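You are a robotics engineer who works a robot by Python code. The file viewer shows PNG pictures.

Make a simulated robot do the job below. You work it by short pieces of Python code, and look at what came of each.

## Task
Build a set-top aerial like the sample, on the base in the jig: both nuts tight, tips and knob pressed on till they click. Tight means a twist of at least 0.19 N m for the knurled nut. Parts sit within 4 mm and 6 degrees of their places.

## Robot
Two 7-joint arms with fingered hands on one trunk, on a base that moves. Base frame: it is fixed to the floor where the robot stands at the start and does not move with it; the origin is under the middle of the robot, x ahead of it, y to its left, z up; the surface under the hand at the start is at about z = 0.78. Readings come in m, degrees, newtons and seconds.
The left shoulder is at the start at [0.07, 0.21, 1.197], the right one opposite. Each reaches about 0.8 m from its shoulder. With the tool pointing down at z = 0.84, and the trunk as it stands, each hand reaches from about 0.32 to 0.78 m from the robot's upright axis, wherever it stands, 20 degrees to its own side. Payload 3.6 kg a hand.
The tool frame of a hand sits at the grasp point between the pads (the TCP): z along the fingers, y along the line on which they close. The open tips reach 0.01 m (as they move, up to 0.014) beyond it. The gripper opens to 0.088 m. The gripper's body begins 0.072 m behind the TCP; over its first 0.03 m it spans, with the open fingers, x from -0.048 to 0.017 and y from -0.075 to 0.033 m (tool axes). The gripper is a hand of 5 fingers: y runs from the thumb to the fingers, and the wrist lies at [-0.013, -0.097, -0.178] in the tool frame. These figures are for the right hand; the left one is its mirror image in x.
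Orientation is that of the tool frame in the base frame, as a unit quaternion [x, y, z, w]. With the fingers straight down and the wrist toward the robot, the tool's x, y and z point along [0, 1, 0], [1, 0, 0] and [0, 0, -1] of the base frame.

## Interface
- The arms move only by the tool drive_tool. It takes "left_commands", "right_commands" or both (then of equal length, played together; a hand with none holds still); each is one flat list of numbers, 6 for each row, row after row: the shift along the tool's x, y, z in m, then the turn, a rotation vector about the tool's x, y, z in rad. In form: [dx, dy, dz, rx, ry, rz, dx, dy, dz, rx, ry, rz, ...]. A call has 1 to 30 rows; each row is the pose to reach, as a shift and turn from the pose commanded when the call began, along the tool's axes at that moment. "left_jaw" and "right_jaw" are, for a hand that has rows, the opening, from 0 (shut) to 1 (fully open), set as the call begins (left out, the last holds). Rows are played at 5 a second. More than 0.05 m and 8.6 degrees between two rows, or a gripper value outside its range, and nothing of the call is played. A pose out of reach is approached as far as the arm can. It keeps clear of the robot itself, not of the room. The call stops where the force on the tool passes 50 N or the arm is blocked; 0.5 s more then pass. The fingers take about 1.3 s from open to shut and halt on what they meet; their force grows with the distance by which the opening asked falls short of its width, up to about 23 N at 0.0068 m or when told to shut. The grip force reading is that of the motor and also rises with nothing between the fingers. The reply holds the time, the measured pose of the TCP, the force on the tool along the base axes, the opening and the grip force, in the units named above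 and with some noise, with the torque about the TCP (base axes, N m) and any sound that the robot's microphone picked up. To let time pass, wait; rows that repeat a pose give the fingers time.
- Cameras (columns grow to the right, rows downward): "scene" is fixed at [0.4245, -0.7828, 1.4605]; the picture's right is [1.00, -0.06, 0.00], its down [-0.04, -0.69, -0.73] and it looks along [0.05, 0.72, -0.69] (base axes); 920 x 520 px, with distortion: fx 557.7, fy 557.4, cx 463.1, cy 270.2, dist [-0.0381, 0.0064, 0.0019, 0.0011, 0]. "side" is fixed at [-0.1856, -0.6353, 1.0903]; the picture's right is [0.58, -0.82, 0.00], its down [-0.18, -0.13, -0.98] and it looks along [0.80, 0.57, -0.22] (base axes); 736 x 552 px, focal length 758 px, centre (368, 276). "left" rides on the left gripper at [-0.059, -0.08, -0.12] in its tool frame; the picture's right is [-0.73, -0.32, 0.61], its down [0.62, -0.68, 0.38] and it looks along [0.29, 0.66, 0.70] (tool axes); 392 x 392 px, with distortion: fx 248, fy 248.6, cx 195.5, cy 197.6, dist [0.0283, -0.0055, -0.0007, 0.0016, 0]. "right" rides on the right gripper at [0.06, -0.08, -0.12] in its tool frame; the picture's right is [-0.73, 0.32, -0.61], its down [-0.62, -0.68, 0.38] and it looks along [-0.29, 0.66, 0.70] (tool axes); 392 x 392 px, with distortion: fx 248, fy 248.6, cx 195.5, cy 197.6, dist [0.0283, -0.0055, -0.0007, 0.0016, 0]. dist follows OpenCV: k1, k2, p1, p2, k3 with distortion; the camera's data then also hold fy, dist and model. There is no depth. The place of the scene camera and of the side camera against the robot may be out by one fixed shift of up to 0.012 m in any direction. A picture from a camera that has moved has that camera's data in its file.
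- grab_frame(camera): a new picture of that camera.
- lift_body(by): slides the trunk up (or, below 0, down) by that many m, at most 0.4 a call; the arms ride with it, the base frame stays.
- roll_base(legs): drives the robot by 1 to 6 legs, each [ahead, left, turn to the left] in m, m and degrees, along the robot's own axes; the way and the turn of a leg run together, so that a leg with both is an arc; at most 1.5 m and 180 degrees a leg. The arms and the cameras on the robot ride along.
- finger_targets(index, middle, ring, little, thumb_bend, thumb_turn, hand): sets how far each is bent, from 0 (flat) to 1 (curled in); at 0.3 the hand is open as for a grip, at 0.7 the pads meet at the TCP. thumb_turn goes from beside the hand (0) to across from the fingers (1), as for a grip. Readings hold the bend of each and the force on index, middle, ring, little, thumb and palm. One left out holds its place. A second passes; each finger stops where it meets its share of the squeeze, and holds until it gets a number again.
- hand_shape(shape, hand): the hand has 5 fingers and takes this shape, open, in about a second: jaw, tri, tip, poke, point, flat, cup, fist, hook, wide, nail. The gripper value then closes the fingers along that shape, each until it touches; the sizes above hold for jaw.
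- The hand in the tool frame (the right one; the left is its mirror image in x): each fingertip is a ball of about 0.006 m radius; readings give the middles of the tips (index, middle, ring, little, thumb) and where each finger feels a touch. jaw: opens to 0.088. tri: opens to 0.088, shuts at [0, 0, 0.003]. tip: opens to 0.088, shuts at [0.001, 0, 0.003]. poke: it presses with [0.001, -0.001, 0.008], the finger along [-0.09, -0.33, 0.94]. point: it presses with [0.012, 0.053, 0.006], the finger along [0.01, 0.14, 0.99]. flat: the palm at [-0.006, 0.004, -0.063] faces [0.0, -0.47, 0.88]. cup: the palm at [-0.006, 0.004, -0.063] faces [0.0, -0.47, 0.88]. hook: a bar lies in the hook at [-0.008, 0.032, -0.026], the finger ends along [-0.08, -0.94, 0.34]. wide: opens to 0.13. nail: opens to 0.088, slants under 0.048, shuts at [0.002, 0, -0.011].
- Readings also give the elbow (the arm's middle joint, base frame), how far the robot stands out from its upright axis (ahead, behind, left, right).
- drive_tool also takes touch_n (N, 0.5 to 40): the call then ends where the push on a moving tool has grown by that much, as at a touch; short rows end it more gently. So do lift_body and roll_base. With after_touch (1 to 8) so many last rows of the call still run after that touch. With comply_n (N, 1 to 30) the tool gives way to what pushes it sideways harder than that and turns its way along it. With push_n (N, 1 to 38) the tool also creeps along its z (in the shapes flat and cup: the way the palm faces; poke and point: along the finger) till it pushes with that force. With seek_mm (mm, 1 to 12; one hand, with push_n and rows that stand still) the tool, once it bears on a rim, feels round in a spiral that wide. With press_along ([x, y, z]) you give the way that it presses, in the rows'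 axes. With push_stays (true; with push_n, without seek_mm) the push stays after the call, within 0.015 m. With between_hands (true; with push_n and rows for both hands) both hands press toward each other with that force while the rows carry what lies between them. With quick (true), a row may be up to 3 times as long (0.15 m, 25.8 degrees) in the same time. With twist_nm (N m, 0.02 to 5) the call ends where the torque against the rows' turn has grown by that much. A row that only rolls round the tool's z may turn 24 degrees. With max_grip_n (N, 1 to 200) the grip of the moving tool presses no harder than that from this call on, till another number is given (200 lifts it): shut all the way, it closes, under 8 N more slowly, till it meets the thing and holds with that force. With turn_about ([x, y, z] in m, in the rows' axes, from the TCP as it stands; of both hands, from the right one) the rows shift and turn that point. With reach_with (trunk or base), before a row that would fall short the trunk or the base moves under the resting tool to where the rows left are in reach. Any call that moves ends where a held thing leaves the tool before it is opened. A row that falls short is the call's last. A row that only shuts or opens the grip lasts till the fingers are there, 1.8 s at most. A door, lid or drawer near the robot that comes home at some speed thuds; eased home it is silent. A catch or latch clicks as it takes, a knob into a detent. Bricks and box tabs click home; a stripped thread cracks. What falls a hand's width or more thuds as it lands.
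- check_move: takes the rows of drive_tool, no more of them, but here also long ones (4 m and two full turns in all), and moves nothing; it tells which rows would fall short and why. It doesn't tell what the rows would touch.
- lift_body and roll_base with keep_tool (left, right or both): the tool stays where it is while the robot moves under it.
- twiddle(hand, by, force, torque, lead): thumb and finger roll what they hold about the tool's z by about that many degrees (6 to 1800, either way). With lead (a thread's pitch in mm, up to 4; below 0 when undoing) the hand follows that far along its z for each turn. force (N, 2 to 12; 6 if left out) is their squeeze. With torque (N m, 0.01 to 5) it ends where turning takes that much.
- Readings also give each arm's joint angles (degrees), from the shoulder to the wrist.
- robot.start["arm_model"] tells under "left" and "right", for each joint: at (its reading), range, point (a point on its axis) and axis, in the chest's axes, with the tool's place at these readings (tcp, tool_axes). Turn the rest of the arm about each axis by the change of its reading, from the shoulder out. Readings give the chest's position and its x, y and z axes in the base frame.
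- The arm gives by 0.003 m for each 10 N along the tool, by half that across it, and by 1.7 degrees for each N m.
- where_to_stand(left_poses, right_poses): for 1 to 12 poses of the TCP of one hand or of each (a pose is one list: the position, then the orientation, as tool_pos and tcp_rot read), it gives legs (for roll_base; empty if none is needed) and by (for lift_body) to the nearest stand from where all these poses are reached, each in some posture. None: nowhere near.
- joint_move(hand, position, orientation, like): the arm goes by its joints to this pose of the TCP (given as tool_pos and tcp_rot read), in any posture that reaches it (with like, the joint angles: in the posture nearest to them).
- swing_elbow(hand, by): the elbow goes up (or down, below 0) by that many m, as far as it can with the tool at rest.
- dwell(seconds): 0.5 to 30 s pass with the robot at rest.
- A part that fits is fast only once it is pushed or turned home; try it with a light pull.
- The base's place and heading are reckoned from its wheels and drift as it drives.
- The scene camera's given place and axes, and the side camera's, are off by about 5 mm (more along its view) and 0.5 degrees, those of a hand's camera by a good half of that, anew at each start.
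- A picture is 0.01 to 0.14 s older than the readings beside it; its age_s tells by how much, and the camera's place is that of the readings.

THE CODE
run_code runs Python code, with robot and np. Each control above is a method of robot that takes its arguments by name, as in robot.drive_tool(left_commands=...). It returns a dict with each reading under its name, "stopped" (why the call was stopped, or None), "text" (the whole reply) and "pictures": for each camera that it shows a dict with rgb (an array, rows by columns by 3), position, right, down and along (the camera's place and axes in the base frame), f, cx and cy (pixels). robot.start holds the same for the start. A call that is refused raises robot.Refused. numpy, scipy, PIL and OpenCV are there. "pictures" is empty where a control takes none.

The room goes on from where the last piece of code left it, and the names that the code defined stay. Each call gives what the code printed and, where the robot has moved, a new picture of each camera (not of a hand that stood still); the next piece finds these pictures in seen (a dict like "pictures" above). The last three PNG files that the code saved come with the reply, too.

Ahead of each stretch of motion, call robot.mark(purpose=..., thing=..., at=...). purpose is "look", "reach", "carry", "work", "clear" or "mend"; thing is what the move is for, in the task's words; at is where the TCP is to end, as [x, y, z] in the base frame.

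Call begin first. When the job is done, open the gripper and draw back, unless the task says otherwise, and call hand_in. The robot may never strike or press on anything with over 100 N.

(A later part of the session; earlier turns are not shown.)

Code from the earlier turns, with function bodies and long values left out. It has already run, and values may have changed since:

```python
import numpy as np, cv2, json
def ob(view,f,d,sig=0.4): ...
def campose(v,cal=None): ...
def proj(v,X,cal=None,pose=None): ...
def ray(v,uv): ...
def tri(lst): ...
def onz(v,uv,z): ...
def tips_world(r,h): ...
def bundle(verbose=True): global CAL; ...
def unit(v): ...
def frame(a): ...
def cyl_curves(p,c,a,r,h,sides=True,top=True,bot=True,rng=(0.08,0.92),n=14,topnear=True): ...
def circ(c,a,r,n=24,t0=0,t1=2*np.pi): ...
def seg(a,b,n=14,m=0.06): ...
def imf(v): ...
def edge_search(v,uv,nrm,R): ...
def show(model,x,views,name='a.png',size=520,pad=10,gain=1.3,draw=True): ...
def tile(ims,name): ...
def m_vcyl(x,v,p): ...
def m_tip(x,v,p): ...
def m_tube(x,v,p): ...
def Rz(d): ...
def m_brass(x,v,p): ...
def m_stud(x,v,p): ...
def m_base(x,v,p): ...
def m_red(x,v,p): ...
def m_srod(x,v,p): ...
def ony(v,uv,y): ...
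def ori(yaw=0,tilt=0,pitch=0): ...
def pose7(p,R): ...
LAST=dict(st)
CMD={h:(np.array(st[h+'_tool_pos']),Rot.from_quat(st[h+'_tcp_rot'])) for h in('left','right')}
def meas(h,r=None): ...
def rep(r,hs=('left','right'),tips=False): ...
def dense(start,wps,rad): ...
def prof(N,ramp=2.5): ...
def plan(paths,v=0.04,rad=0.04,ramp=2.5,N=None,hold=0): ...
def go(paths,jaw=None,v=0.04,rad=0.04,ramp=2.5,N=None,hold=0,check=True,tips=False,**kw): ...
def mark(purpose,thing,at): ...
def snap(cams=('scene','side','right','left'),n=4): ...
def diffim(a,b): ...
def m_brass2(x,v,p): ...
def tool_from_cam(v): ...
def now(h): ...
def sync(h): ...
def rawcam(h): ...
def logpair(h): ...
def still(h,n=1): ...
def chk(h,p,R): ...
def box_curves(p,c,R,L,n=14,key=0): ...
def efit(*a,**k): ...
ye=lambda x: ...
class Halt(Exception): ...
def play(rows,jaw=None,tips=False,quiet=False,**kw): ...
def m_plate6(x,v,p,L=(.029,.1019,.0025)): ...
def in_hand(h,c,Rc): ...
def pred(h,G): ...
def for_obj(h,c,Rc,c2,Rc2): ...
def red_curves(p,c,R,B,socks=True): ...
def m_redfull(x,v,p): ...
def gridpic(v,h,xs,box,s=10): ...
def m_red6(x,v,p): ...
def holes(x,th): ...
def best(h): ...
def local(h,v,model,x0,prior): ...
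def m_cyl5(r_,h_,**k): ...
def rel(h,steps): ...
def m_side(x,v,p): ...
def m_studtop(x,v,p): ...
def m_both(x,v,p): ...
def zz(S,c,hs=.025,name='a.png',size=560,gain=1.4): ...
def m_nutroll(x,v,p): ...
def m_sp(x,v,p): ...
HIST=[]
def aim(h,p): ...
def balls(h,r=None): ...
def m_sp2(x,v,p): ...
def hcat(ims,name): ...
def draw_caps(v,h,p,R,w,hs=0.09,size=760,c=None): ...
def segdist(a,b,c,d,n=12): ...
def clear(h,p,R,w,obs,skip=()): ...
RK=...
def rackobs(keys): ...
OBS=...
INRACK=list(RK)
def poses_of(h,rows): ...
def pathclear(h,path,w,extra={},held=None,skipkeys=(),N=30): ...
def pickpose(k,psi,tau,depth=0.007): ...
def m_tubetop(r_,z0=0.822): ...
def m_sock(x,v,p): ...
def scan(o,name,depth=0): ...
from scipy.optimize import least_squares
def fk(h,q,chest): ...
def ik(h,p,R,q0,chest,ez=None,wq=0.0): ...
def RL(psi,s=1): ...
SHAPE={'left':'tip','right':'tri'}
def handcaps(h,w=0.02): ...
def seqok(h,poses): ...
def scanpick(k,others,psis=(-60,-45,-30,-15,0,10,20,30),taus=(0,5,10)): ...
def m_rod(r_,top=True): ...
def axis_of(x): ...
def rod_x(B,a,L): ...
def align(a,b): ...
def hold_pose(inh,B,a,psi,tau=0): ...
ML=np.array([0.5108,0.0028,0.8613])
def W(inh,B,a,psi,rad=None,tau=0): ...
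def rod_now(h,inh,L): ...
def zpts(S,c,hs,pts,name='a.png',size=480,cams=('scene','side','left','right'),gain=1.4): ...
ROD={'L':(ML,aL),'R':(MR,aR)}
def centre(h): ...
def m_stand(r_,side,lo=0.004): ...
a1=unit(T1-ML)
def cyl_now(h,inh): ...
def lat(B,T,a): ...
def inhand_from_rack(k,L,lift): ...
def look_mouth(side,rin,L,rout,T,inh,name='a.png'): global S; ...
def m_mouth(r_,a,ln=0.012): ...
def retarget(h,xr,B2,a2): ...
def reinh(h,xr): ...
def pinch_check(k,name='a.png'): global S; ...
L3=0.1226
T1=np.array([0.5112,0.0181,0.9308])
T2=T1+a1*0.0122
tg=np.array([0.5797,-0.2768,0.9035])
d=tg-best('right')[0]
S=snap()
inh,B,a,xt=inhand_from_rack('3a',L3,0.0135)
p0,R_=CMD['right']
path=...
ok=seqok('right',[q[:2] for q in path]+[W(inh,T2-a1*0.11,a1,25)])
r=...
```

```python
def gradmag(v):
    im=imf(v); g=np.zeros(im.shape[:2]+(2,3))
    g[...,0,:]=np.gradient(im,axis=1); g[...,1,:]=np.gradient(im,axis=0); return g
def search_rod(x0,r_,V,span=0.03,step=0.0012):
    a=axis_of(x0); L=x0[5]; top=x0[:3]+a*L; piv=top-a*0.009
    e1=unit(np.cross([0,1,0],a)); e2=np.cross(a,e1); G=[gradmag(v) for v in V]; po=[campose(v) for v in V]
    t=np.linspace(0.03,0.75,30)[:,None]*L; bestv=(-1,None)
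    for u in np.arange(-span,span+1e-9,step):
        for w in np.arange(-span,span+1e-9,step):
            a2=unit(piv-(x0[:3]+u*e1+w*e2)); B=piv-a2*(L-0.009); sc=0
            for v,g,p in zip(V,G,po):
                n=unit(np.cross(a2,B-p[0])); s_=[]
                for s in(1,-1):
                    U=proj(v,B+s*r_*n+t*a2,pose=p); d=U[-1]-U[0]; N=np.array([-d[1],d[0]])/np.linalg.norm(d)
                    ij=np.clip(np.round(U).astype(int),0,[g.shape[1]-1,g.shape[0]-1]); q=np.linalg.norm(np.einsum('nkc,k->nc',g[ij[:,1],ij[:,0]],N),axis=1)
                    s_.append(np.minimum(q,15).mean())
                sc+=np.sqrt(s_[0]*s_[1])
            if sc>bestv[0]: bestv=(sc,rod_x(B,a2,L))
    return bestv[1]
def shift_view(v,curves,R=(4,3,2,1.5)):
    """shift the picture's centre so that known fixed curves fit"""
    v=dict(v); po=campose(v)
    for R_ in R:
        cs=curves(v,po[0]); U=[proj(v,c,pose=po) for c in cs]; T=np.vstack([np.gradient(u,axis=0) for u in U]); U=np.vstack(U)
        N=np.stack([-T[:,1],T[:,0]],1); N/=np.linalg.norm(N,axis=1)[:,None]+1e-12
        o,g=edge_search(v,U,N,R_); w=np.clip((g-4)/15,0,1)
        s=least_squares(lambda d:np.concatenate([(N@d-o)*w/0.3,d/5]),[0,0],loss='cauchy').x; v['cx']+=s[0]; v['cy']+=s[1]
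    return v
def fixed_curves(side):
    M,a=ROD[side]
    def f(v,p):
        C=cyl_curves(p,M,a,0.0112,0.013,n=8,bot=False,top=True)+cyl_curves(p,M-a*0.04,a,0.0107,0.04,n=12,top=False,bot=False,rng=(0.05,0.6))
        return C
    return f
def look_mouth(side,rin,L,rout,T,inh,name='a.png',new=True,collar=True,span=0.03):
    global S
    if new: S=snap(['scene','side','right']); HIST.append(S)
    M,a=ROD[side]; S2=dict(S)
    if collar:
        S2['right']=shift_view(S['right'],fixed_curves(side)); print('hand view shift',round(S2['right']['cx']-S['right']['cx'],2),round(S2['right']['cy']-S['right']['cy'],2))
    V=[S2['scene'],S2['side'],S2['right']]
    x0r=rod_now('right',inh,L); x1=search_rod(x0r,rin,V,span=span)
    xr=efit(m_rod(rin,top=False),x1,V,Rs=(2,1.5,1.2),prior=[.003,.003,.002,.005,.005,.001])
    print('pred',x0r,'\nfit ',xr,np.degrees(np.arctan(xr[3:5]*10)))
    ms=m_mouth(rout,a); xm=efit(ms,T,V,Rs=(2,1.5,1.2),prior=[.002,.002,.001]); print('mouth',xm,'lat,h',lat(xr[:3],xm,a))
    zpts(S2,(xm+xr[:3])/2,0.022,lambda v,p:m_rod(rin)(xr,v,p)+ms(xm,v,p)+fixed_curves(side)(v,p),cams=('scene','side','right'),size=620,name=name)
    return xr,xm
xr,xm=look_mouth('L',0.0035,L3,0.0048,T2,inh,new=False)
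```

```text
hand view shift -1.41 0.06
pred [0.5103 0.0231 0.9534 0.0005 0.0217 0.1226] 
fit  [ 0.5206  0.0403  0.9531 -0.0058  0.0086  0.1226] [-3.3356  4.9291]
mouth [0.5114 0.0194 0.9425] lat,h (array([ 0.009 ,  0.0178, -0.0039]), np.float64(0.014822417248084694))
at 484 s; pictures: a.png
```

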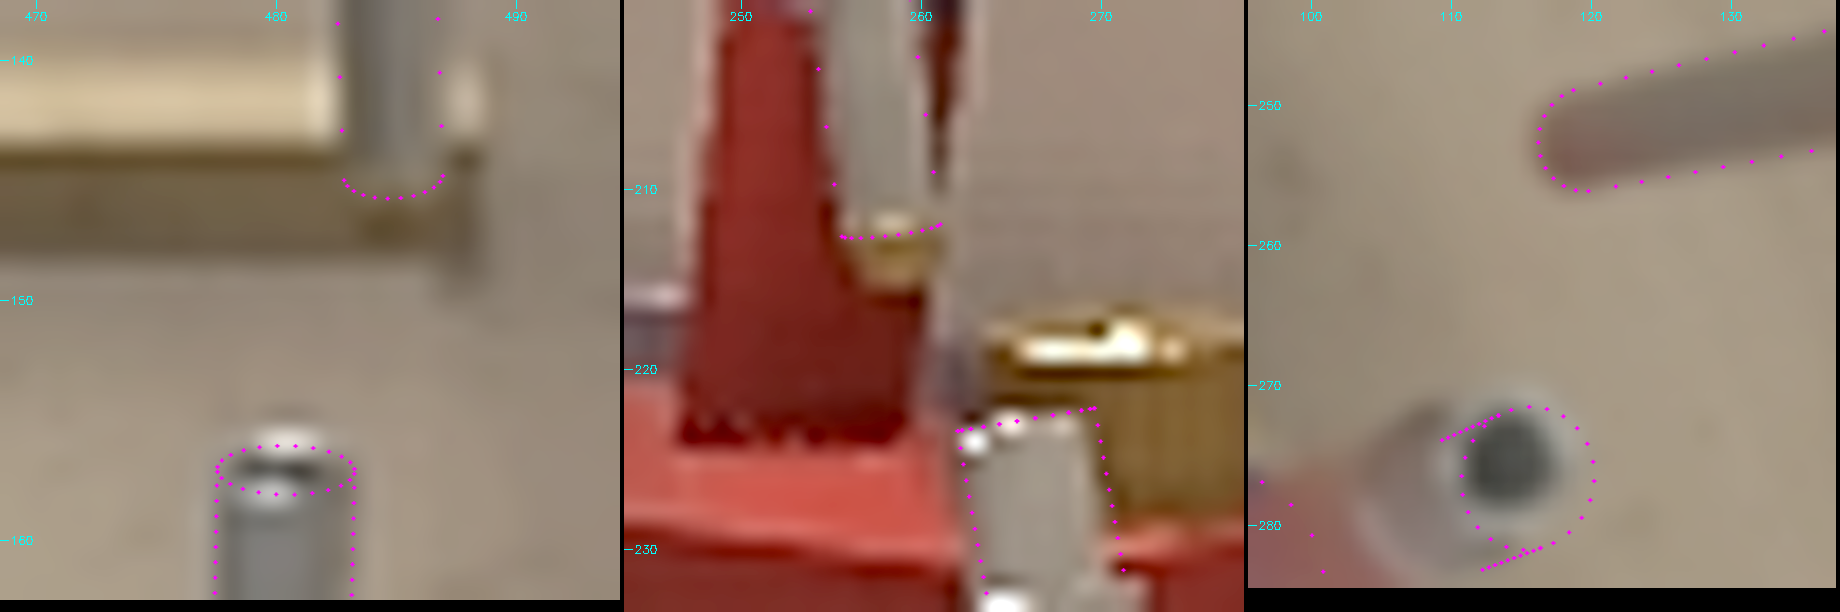

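```python
def m_mouth(r_,a,ln=0.011):
    def m(x,v,p):
        c=np.array(x[:3])
        if v['cam'] in('right','left'):
            return cyl_curves(p,c-a*ln,a,r_-0.0011,ln,sides=False,bot=False)
        return cyl_curves(p,c-a*ln,a,r_,ln,n=10,bot=False,rng=(0.05,0.9),top=(v['cam']=='side'))
    return m
S2=dict(S); S2['right']=shift_view(S['right'],fixed_curves('L')); V=[S2['scene'],S2['side'],S2['right']]
print(tri([(S2['scene'],(480.4,157.0)),(S2['side'],(265.5,222.8)),(S2['right'],(113.8,275.4))]))
xm=efit(m_mouth(0.0048,a1),T2,V,Rs=(2,1.5,1.2),prior=[.002,.002,.001]); print(xm,T2)
T2=xm.copy()
inh=reinh('right',xr); print(inh)
amid=unit(axis_of(xr)+a1)
pt,Rt=retarget('right',xr,T2+a1*0.0075,amid)
mark('carry','third tube for the left rod',pt)
r=go({'right':[(pt,Rt)]},N=4,tips=True)
xr,xm=look_mouth('L',0.0035,L3,0.0048,T2,inh,span=0.012)
```

```text
[0.5114 0.0207 0.9419]
[0.5116 0.0211 0.9422] [0.5113 0.0207 0.9427]
(array([0.0106, 0.0182, 0.1135]), array([-0.0897, -0.1054, -0.9904]))
t 484.9 stopped: None
   right_touch [[0.0038, 0.0041, 0.0014], [-0.0035, 0.0049, 0.0009], None, None, [0.0, 0.0018, 0.0015]]
   right joints allow a turn about the tool's z of [50.0, -40.0]
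  right [0.5042 0.0363 1.0643] err mm [-0.4 -1.1 -0.4] deg [-0.1   0.08 -0.  ] F [0.8, 0.1, 0.6] T [-0.03, -0.02, -0.03] open 0.0 grip 2.6 [2.3, 2.3, 0.0, 0.1, 1.3, 0.0]
    tips [[0.0074, 0.0027, 0.0031], [-0.008, 0.0027, 0.0033], [-0.0215, -0.0054, -0.0504], [-0.03, -0.007, -0.0558], [0.0006, -0.0045, 0.0013]] joints [117.0, 10.0, -110.4, 98.5, -97.7, 68.5, -118.4]
hand view shift -0.42 0.37
pred [ 0.5122  0.022   0.9494 -0.0022  0.0154  0.1226] 
fit  [ 0.5125  0.024   0.9487 -0.0032  0.0139  0.1226] [-1.8271  7.8889]
mouth [0.5115 0.0209 0.9422] lat,h (array([ 0.0009,  0.0017, -0.0004]), np.float64(0.007014233566724279))
at 485 s; pictures: scene, right, side, a.png
```

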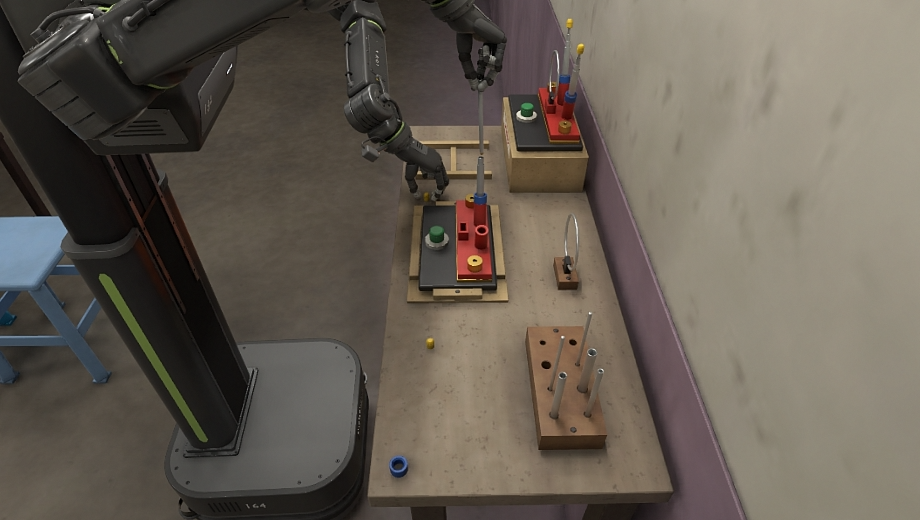

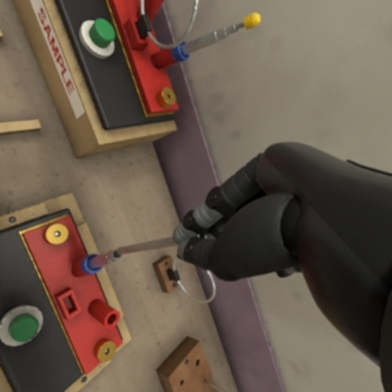

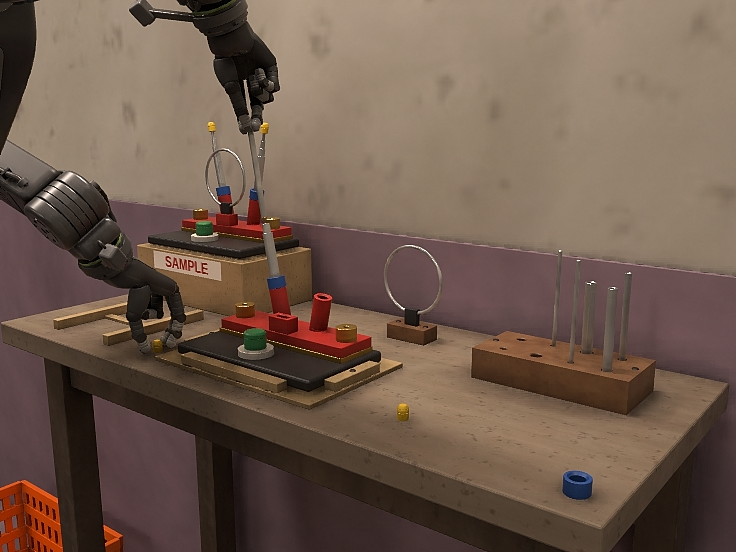

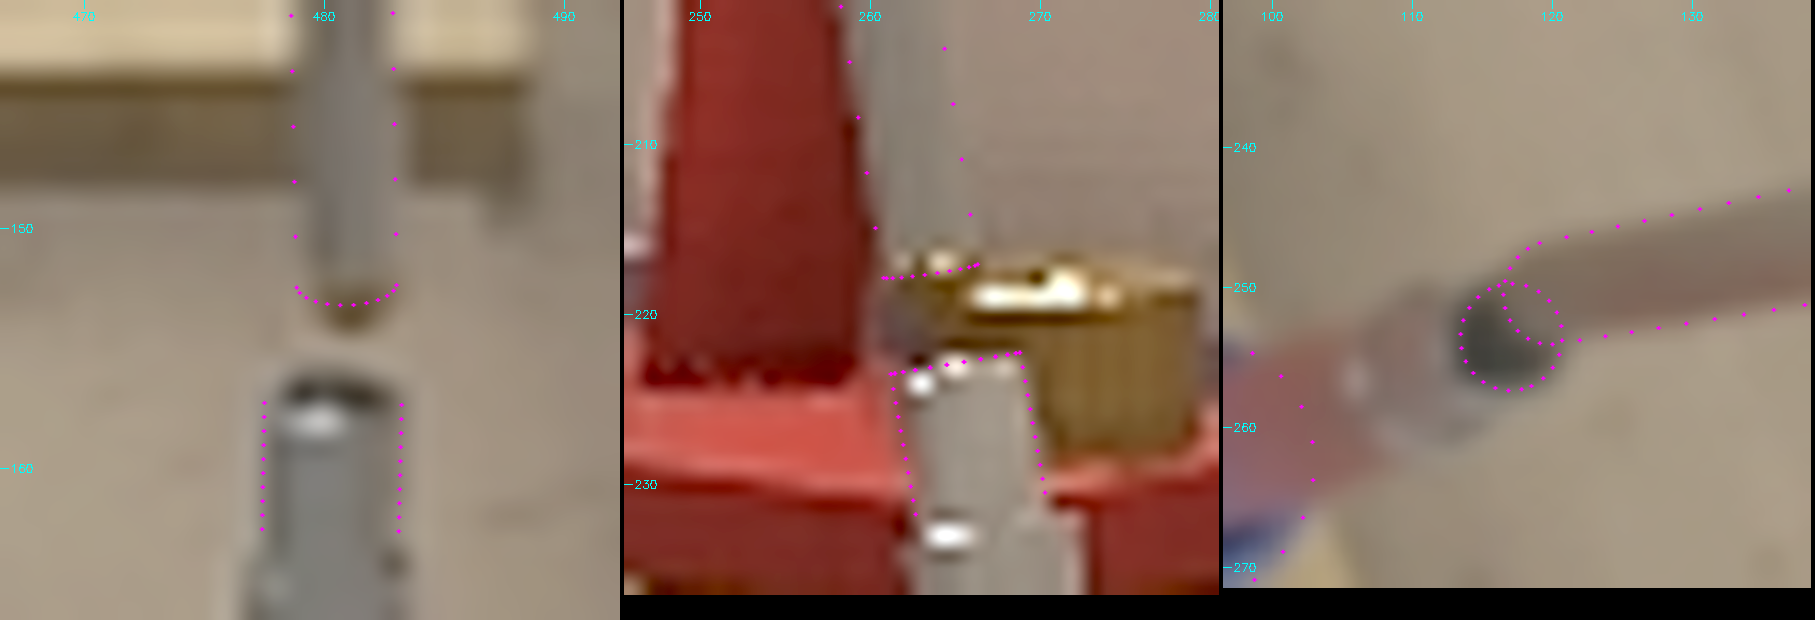

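```python
c_=np.array([-0.0011,-0.0024,0.0005])
r=play(rel('right',[c_-a1*d for d in (0.001,0.005,0.009,0.012)]),touch_n=2,tips=True)
xr,xm=look_mouth('L',0.0035,L3,0.0048,T2,inh,span=0.012)
```

```text
t 486.1 stopped: None
   right_touch [[0.0033, 0.0037, 0.001], [-0.0042, 0.0046, 0.0006], None, None, [0.0, 0.0012, 0.0012]]
   right joints allow a turn about the tool's z of [60.0, -40.0]
  right [0.5036 0.0335 1.052 ] err mm [ 0.1  1.1 -1.5] deg [-0.1   0.08 -0.  ] F [1.2, 0.2, -0.8] T [0.01, 0.03, -0.03] open 0.0 grip 2.6 [2.2, 2.4, 0.0, 0.0, 1.3, 0.0]
    tips [[0.0074, 0.0027, 0.0031], [-0.008, 0.0027, 0.0033], [-0.0215, -0.0054, -0.0504], [-0.03, -0.007, -0.0558], [0.0006, -0.0045, 0.0013]] joints [116.1, 10.5, -111.3, 99.7, -99.2, 67.8, -117.1]
hand view shift -0.57 -0.82
pred [ 0.5114  0.0192  0.9382 -0.0022  0.0153  0.1226] 
fit  [ 0.5116  0.0203  0.9407 -0.0037  0.0139  0.1226] [-2.1019  7.9364]
mouth [0.5119 0.0213 0.9421] lat,h (array([-0.0003, -0.0007,  0.0001]), np.float64(-0.0015725702841885808))
at 486 s; pictures: scene, right, side, a.png
```

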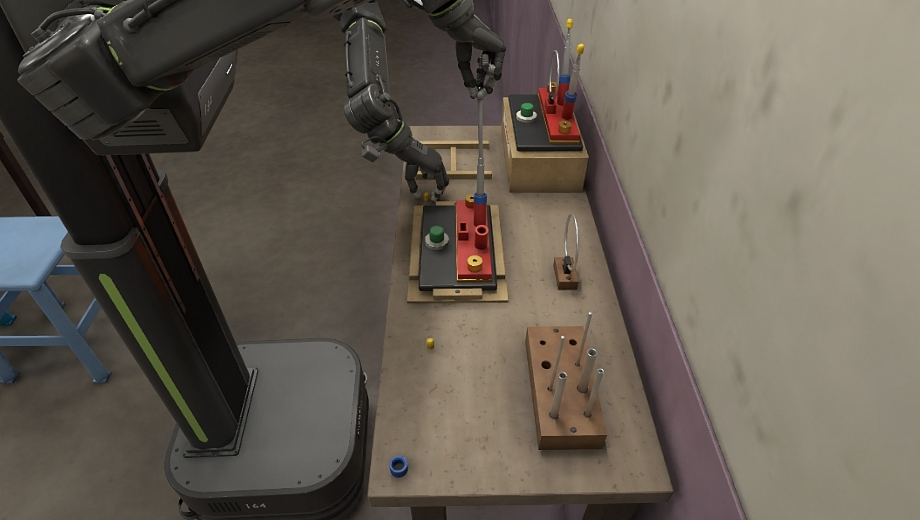

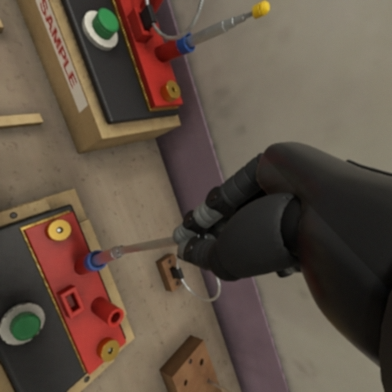

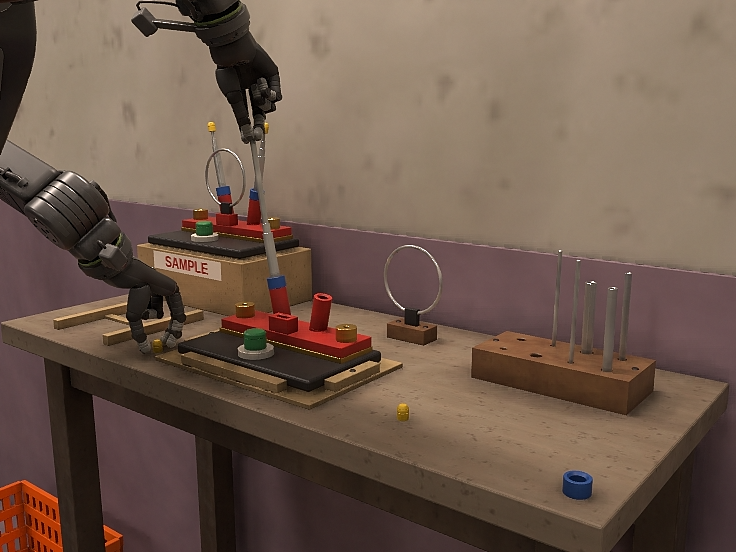

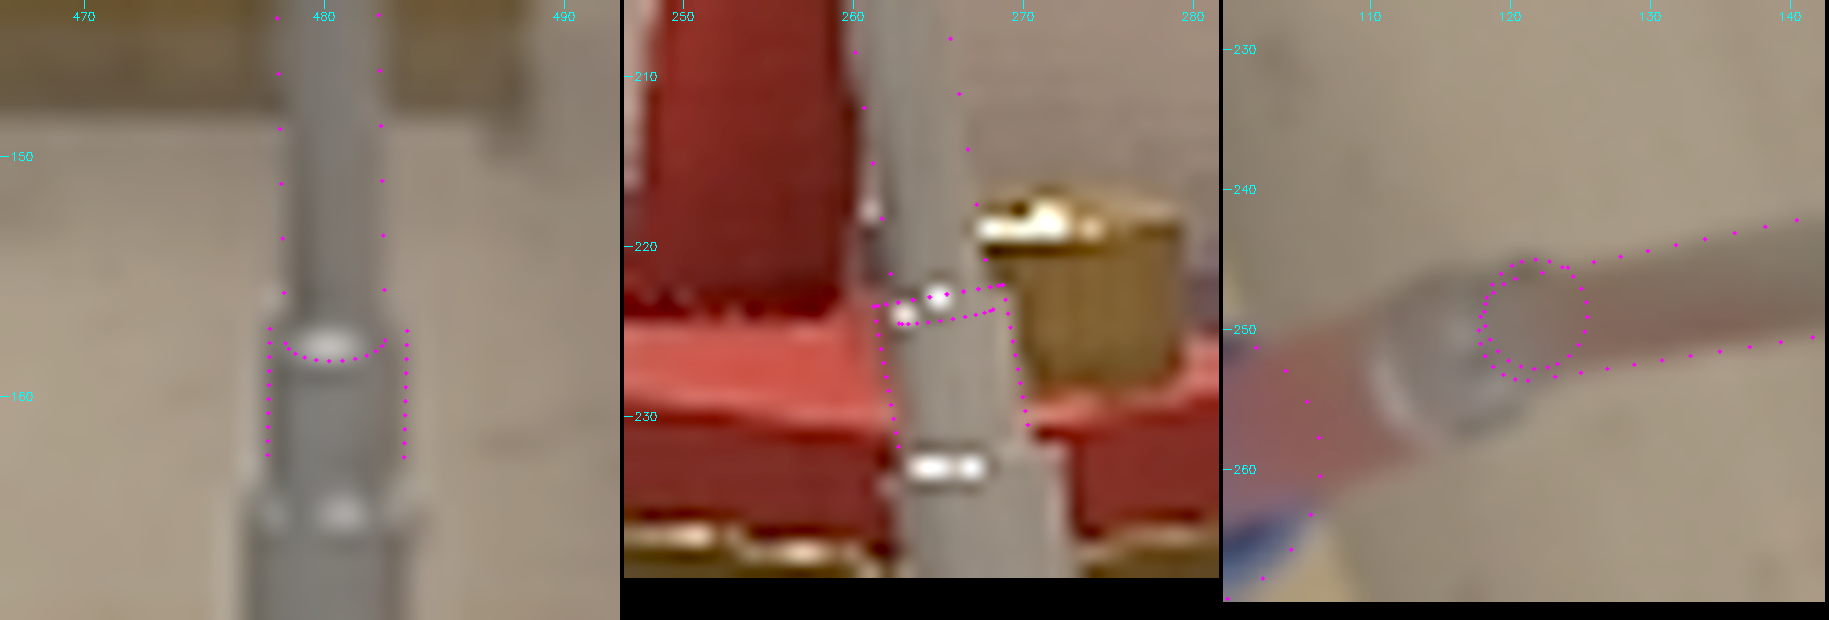

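```python
def slide_rows(h,xr,T,a,d0,d1,Ltop):
    """rows that bring the held rod onto the axis by depth d0+0.012 and on to depth d1"""
    p0,R0_=CMD[h]; pe,Re=retarget(h,xr,T-a*d0,a); dl=pe-p0; rv=(R0_.inv()*Re).as_rotvec(); rows=[]
    ds=[0.001,0.003,0.006,0.010]; fs=[0.3,0.6,0.85,1.0]; d=0.010
    while d0+d<d1-0.010: d+=0.005; ds.append(d); fs.append(1)
    while d0+d<d1: d+=0.0025; ds.append(d); fs.append(1)
    ds.append(d); fs.append(1)
    return {h:np.array([np.concatenate([R0_.inv().apply(dl*f-a*d),rv*f]) for d,f in zip(ds,fs)])}
xr[:3]=xr[:3]-axis_of(xr)*0.0025
d0=-lat(xr[:3],T2,a1)[1]; print(d0)
inh=reinh('right',xr)
rows=slide_rows('right',xr,T2,a1,d0,L3-0.0122+0.002,L3); print(len(rows['right']))
mark('carry','third tube for the left rod',poses_of('right',rows['right'])[-1][0])
r=play(rows,touch_n=2.5,tips=True)
S=snap(); HIST.append(S)
x0r=rod_now('right',inh,L3); print(x0r,lat(x0r[:3],T2,a1),'top over T2',lat(x0r[:3],T2,a1)[1]+L3)
zpts(S,T2+a1*0.005,0.03,None,cams=('scene','side','right'),size=620)
```

```text
0.004096584069218266
27
t 491.6 stopped: stopped in row 25 (right hand): the force on the tool changed by as much as was asked; the commanded pose now lies on the row's line, as far along as the tool got
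   right_touch [[0.0025, 0.0039, 0.0005], [-0.0041, 0.0051, -0.0003], None, None, [0.0003, 0.002, 0.0011]]
   right joints allow a turn about the tool's z of [50.0, -40.0]
   stopped in row 25 (right hand) the force on the tool changed by as much as was asked; the commanded pose now lies on the row's line, as far along as the tool got
  right [0.5067 0.0205 0.953 ] err mm [-0.9  2.4  8.1] deg [-0.06 -0.1   0.02] F [-0.3, -0.9, 1.0] T [0.01, 0.01, 0.03] open 0.0 grip 2.5 [2.5, 2.3, 0.0, 0.0, 1.2, 0.0]
    tips [[0.0076, 0.0011, 0.0033], [-0.0081, 0.0022, 0.0035], [-0.0215, -0.0054, -0.0504], [-0.03, -0.007, -0.0558], [0.0006, -0.0045, 0.0013]] joints [107.7, 6.3, -119.9, 96.5, -106.4, 63.9, -113.3]
[ 0.5101 -0.002   0.8399  0.0003  0.022   0.1226] (array([-0.0008, -0.0008,  0.0002]), np.float64(-0.10488617057529387)) top over T2 0.017713829424706132
at 492 s; pictures: scene, right, side, a.png
```

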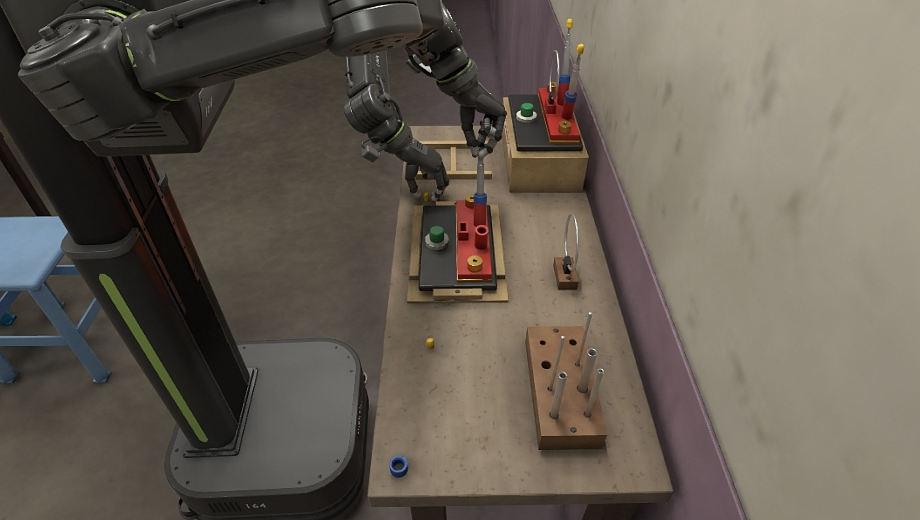

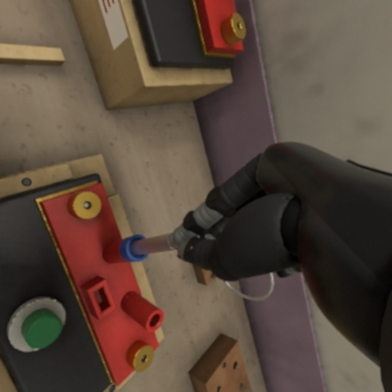

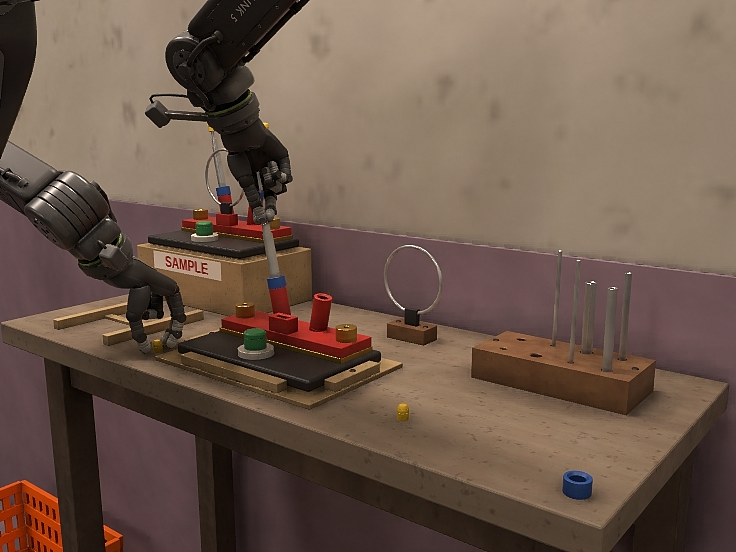

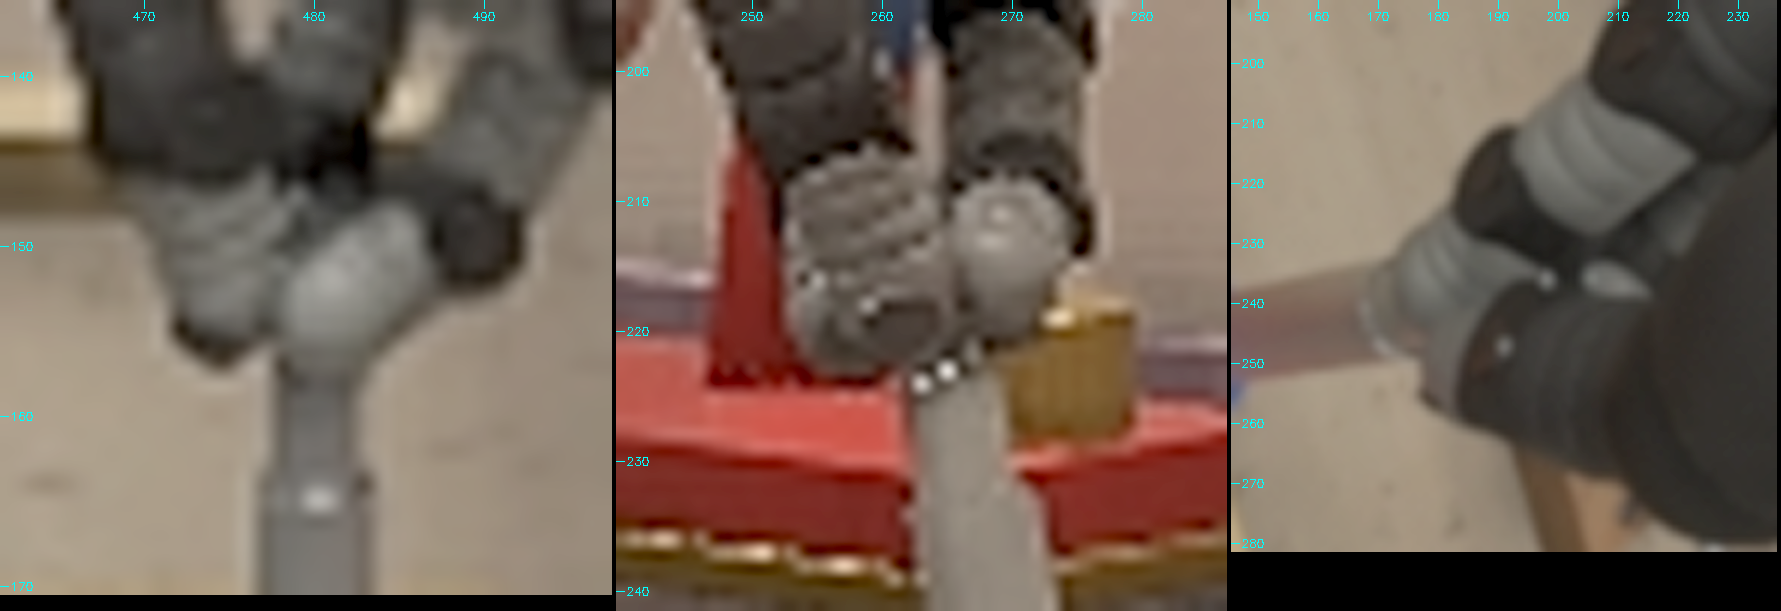

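```python
OBS['rodL']=(tuple(ML),tuple(T2+a1*0.013),0.0062)
k='4b'; pk,Rk=pickpose(k,12,16,depth=0.013); pk=pk-Rk.apply([0,0.002,0]); hov=pk+[0,0,0.019]
p0,R_=CMD['right']
path=[(p0+a1*0.04,R_,0.025),(np.array([0.565,-0.30,0.995]),ori(14,16),0.05),(hov+[0,0,0.015],Rk,0.012),(hov,Rk)]
pathclear('right',path+[(pk,Rk)],0.02); ok=seqok('right',[q[:2] for q in path]+[(pk,Rk),(pk+[0,0,0.05],Rk)]); print(ok)
mark('clear','third tube for the left rod',p0+a1*0.03)
r=play(still('right',3),jaw={'right':0.022},tips=True)
mark('reach','top rod for the left side',hov)
r=go({'right':path},v=0.035,tips=True)
S=snap(); HIST.append(S)
x0=[*RK[k][:3],*RK[k][:2]]
xt=efit(m_tubetop(RK[k][3]),x0,[S['right'],S['side'],S['scene']],prior=[.003,.003,.001,.002,.002]); print(xt,'centre',centre('right'))
show(m_tubetop(RK[k][3]),xt,[S['scene'],S['side'],S['right']],'a.png',pad=24,size=600)
zpts(S,T1-a1*0.0,0.06,None,cams=('scene','side'),size=700,name='b.png')
```

```text
clear mm [(np.float64(-1.8), 0, 'rodL', 0), (np.float64(6.8), 0, '4b', 27), (np.float64(53.1), 0, '4a', 23), (np.float64(124.1), 1, 'ring2', 12)]
(True, 'every row is in reach')
t 493.1 stopped: None
   left_mean force [0.2, -0.15, -0.05]
   right_mean force [-0.33, 0.05, 0.46]
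   right joints allow a turn about the tool's z of [50.0, -40.0]
  right [0.5068 0.0205 0.953 ] err mm [0.1 0.  0. ] deg [0. 0. 0.] F [0.2, 0.1, 0.5] T [0.04, -0.02, -0.02] open 0.0208 grip 0.0 [0.1, 0.0, 0.0, 0.0, 0.0, 0.0]
    tips [[0.0073, 0.0172, 0.0041], [-0.0074, 0.0174, 0.0028], [-0.0213, -0.0059, -0.0471], [-0.0307, -0.0072, -0.0524], [0.0001, -0.0177, 0.0031]] joints [107.7, 6.3, -119.9, 96.5, -106.4, 63.9, -113.3]
t 496.9 stopped: None
   right joints allow a turn about the tool's z of [80.0, -10.0]
  right [ 0.5746 -0.3612  0.9354] err mm [-2.3 -3.4 -1. ] deg [0.3  0.08 0.05] F [-0.3, -0.3, -0.2] T [0.01, -0.01, 0.0] open 0.0202 grip 0.0 [0.1, 0.0, 0.1, 0.0, 0.1, 0.0]
    tips [[0.0073, 0.0172, 0.0041], [-0.0074, 0.0174, 0.0028], [-0.0213, -0.0059, -0.0471], [-0.0307, -0.0072, -0.0524], [0.0001, -0.0177, 0.0031]] joints [103.9, 63.1, -123.8, 99.6, -126.0, 43.2, -140.1]
[ 0.5794 -0.3577  0.9273  0.5776 -0.3565] centre [ 0.5748 -0.3618  0.9315]
at 497 s; pictures: scene, right, side, a.png, b.png
```

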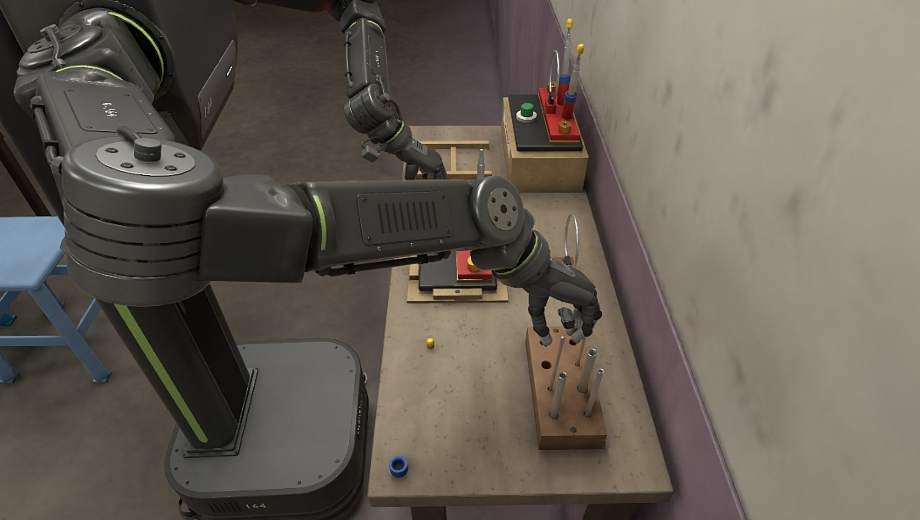

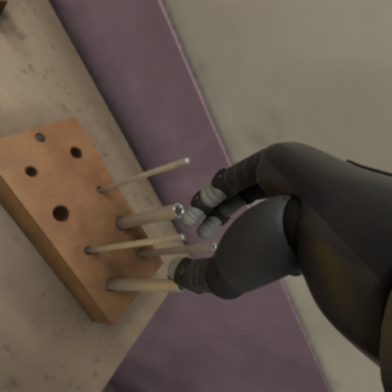

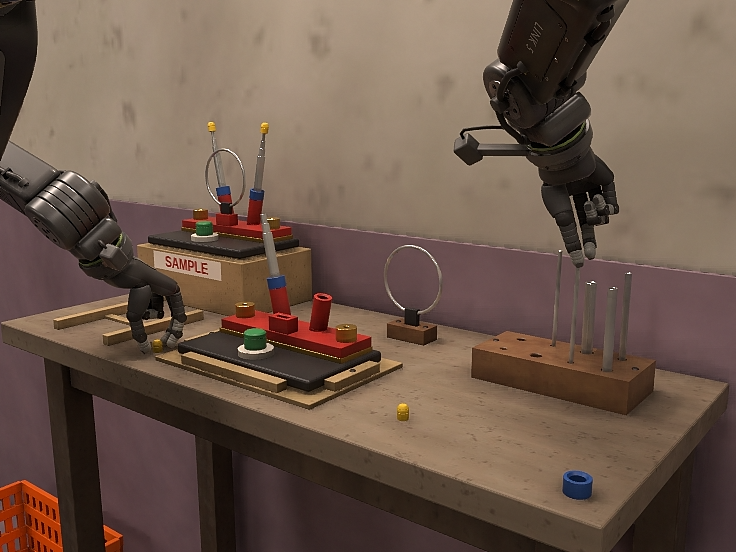

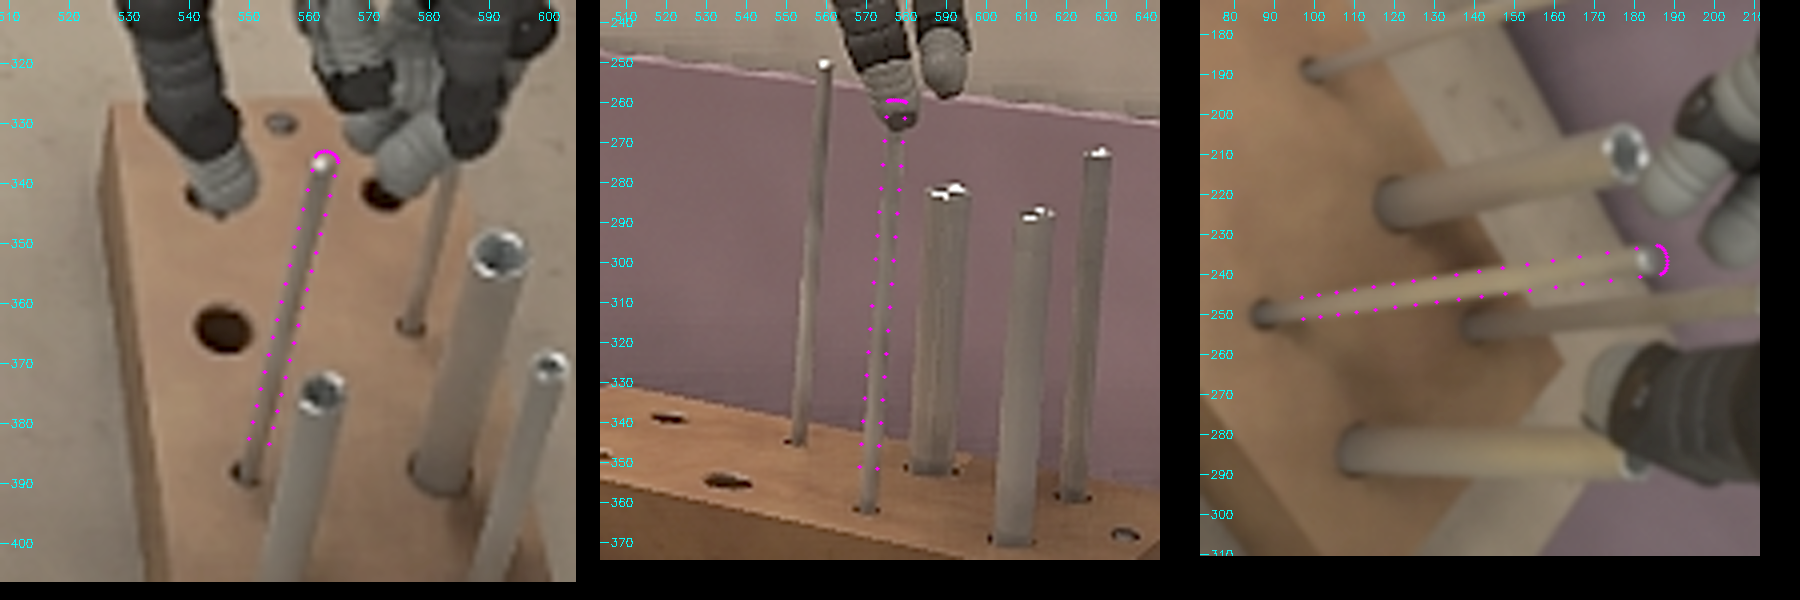

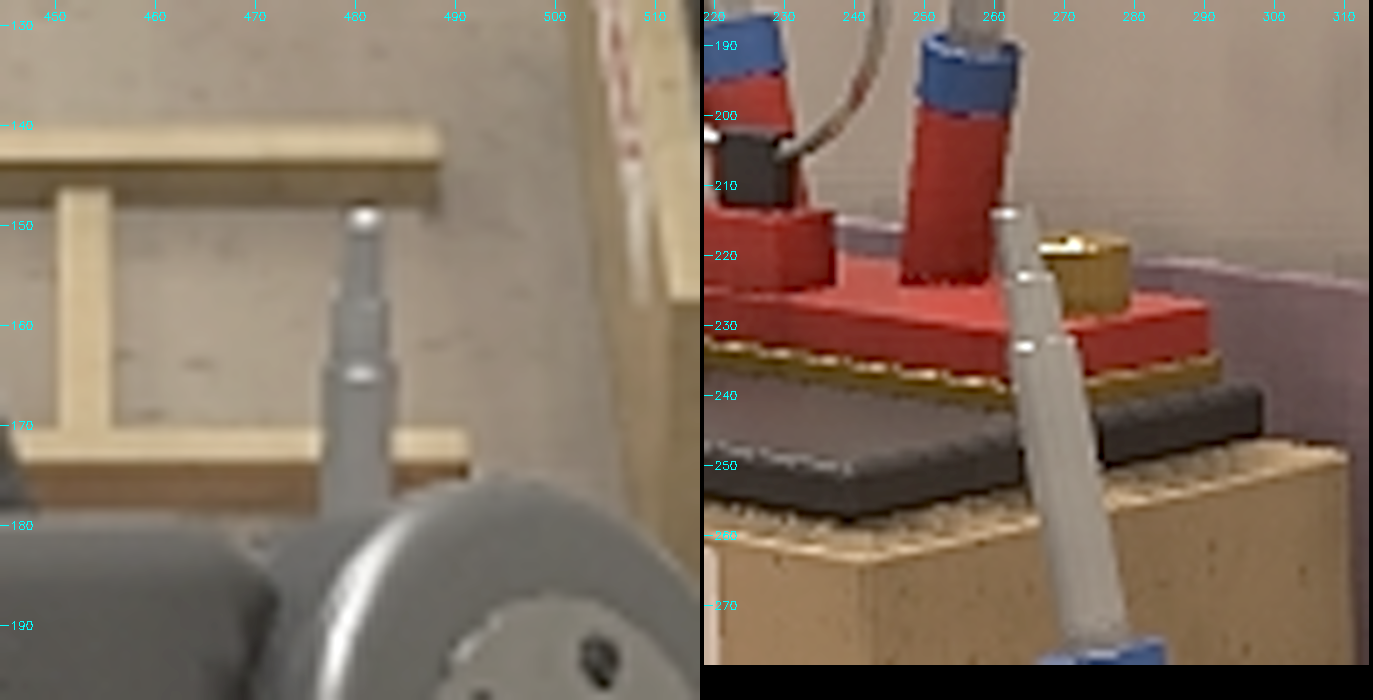

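```python
import inspect
S=snap(); 
print(LAST['right_fingertips'],LAST['left_fingertips'],SHAPE,CMD['right'][0],best('right')[0],centre('right'))
print(RK,INRACK, OBS.keys())
from PIL import Image
Image.fromarray(S['scene']['rgb'].astype(np.uint8)).resize((1840,1040),Image.LANCZOS).save('b.png')
xt=pinch_check('4b')
```

```text
[[0.0073, 0.0172, 0.0041], [-0.0074, 0.0174, 0.0028], [-0.0213, -0.0059, -0.0471], [-0.0307, -0.0072, -0.0524], [0.0001, -0.0177, 0.0031]] [[-0.0072, 0.016, 0.0027], [0.0067, 0.0155, 0.0032], [0.0212, -0.0061, -0.0467], [0.0304, -0.0071, -0.0519], [0.0004, -0.0159, 0.0027]] {'left': 'tri', 'right': 'tri'} [ 0.5769 -0.3578  0.9364] [ 0.5748 -0.3609  0.9347] [ 0.5748 -0.3618  0.9315]
{'1a': (0.5777, -0.3172, 0.896, 0.0062), '1b': (0.6199, -0.359, 0.896, 0.0062), '2a': (0.6238, -0.2795, 0.9036, 0.0048), '2b': (0.574, -0.397, 0.9037, 0.0048), '3a': (0.5801, -0.2774, 0.9116, 0.0035), '3b': (0.6181, -0.399, 0.9117, 0.0035), '4a': (0.621, -0.3217, 0.9272, 0.0023), '4b': (0.5785, -0.3583, 0.9275, 0.0023)} ['1b', '2b', '3b', '4a', '4b'] dict_keys(['sockL', 'sockR', 'box', 'nutL', 'nutR', 'ring0', 'ring1', 'ring2', 'ring3', 'ring4', 'ring5', 'ring6', 'ring7', 'ring8', 'ring9', 'ring10', 'ring11', 'rodL'])
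all [ 0.5794 -0.3573  0.9211] top in tool mm [ 6.2  5.2 12.4]
hand cam [ 0.575  -0.3546  0.9275] top in tool mm [7.4 1.3 4.6]
at 497 s; pictures: b.png, a.png
```

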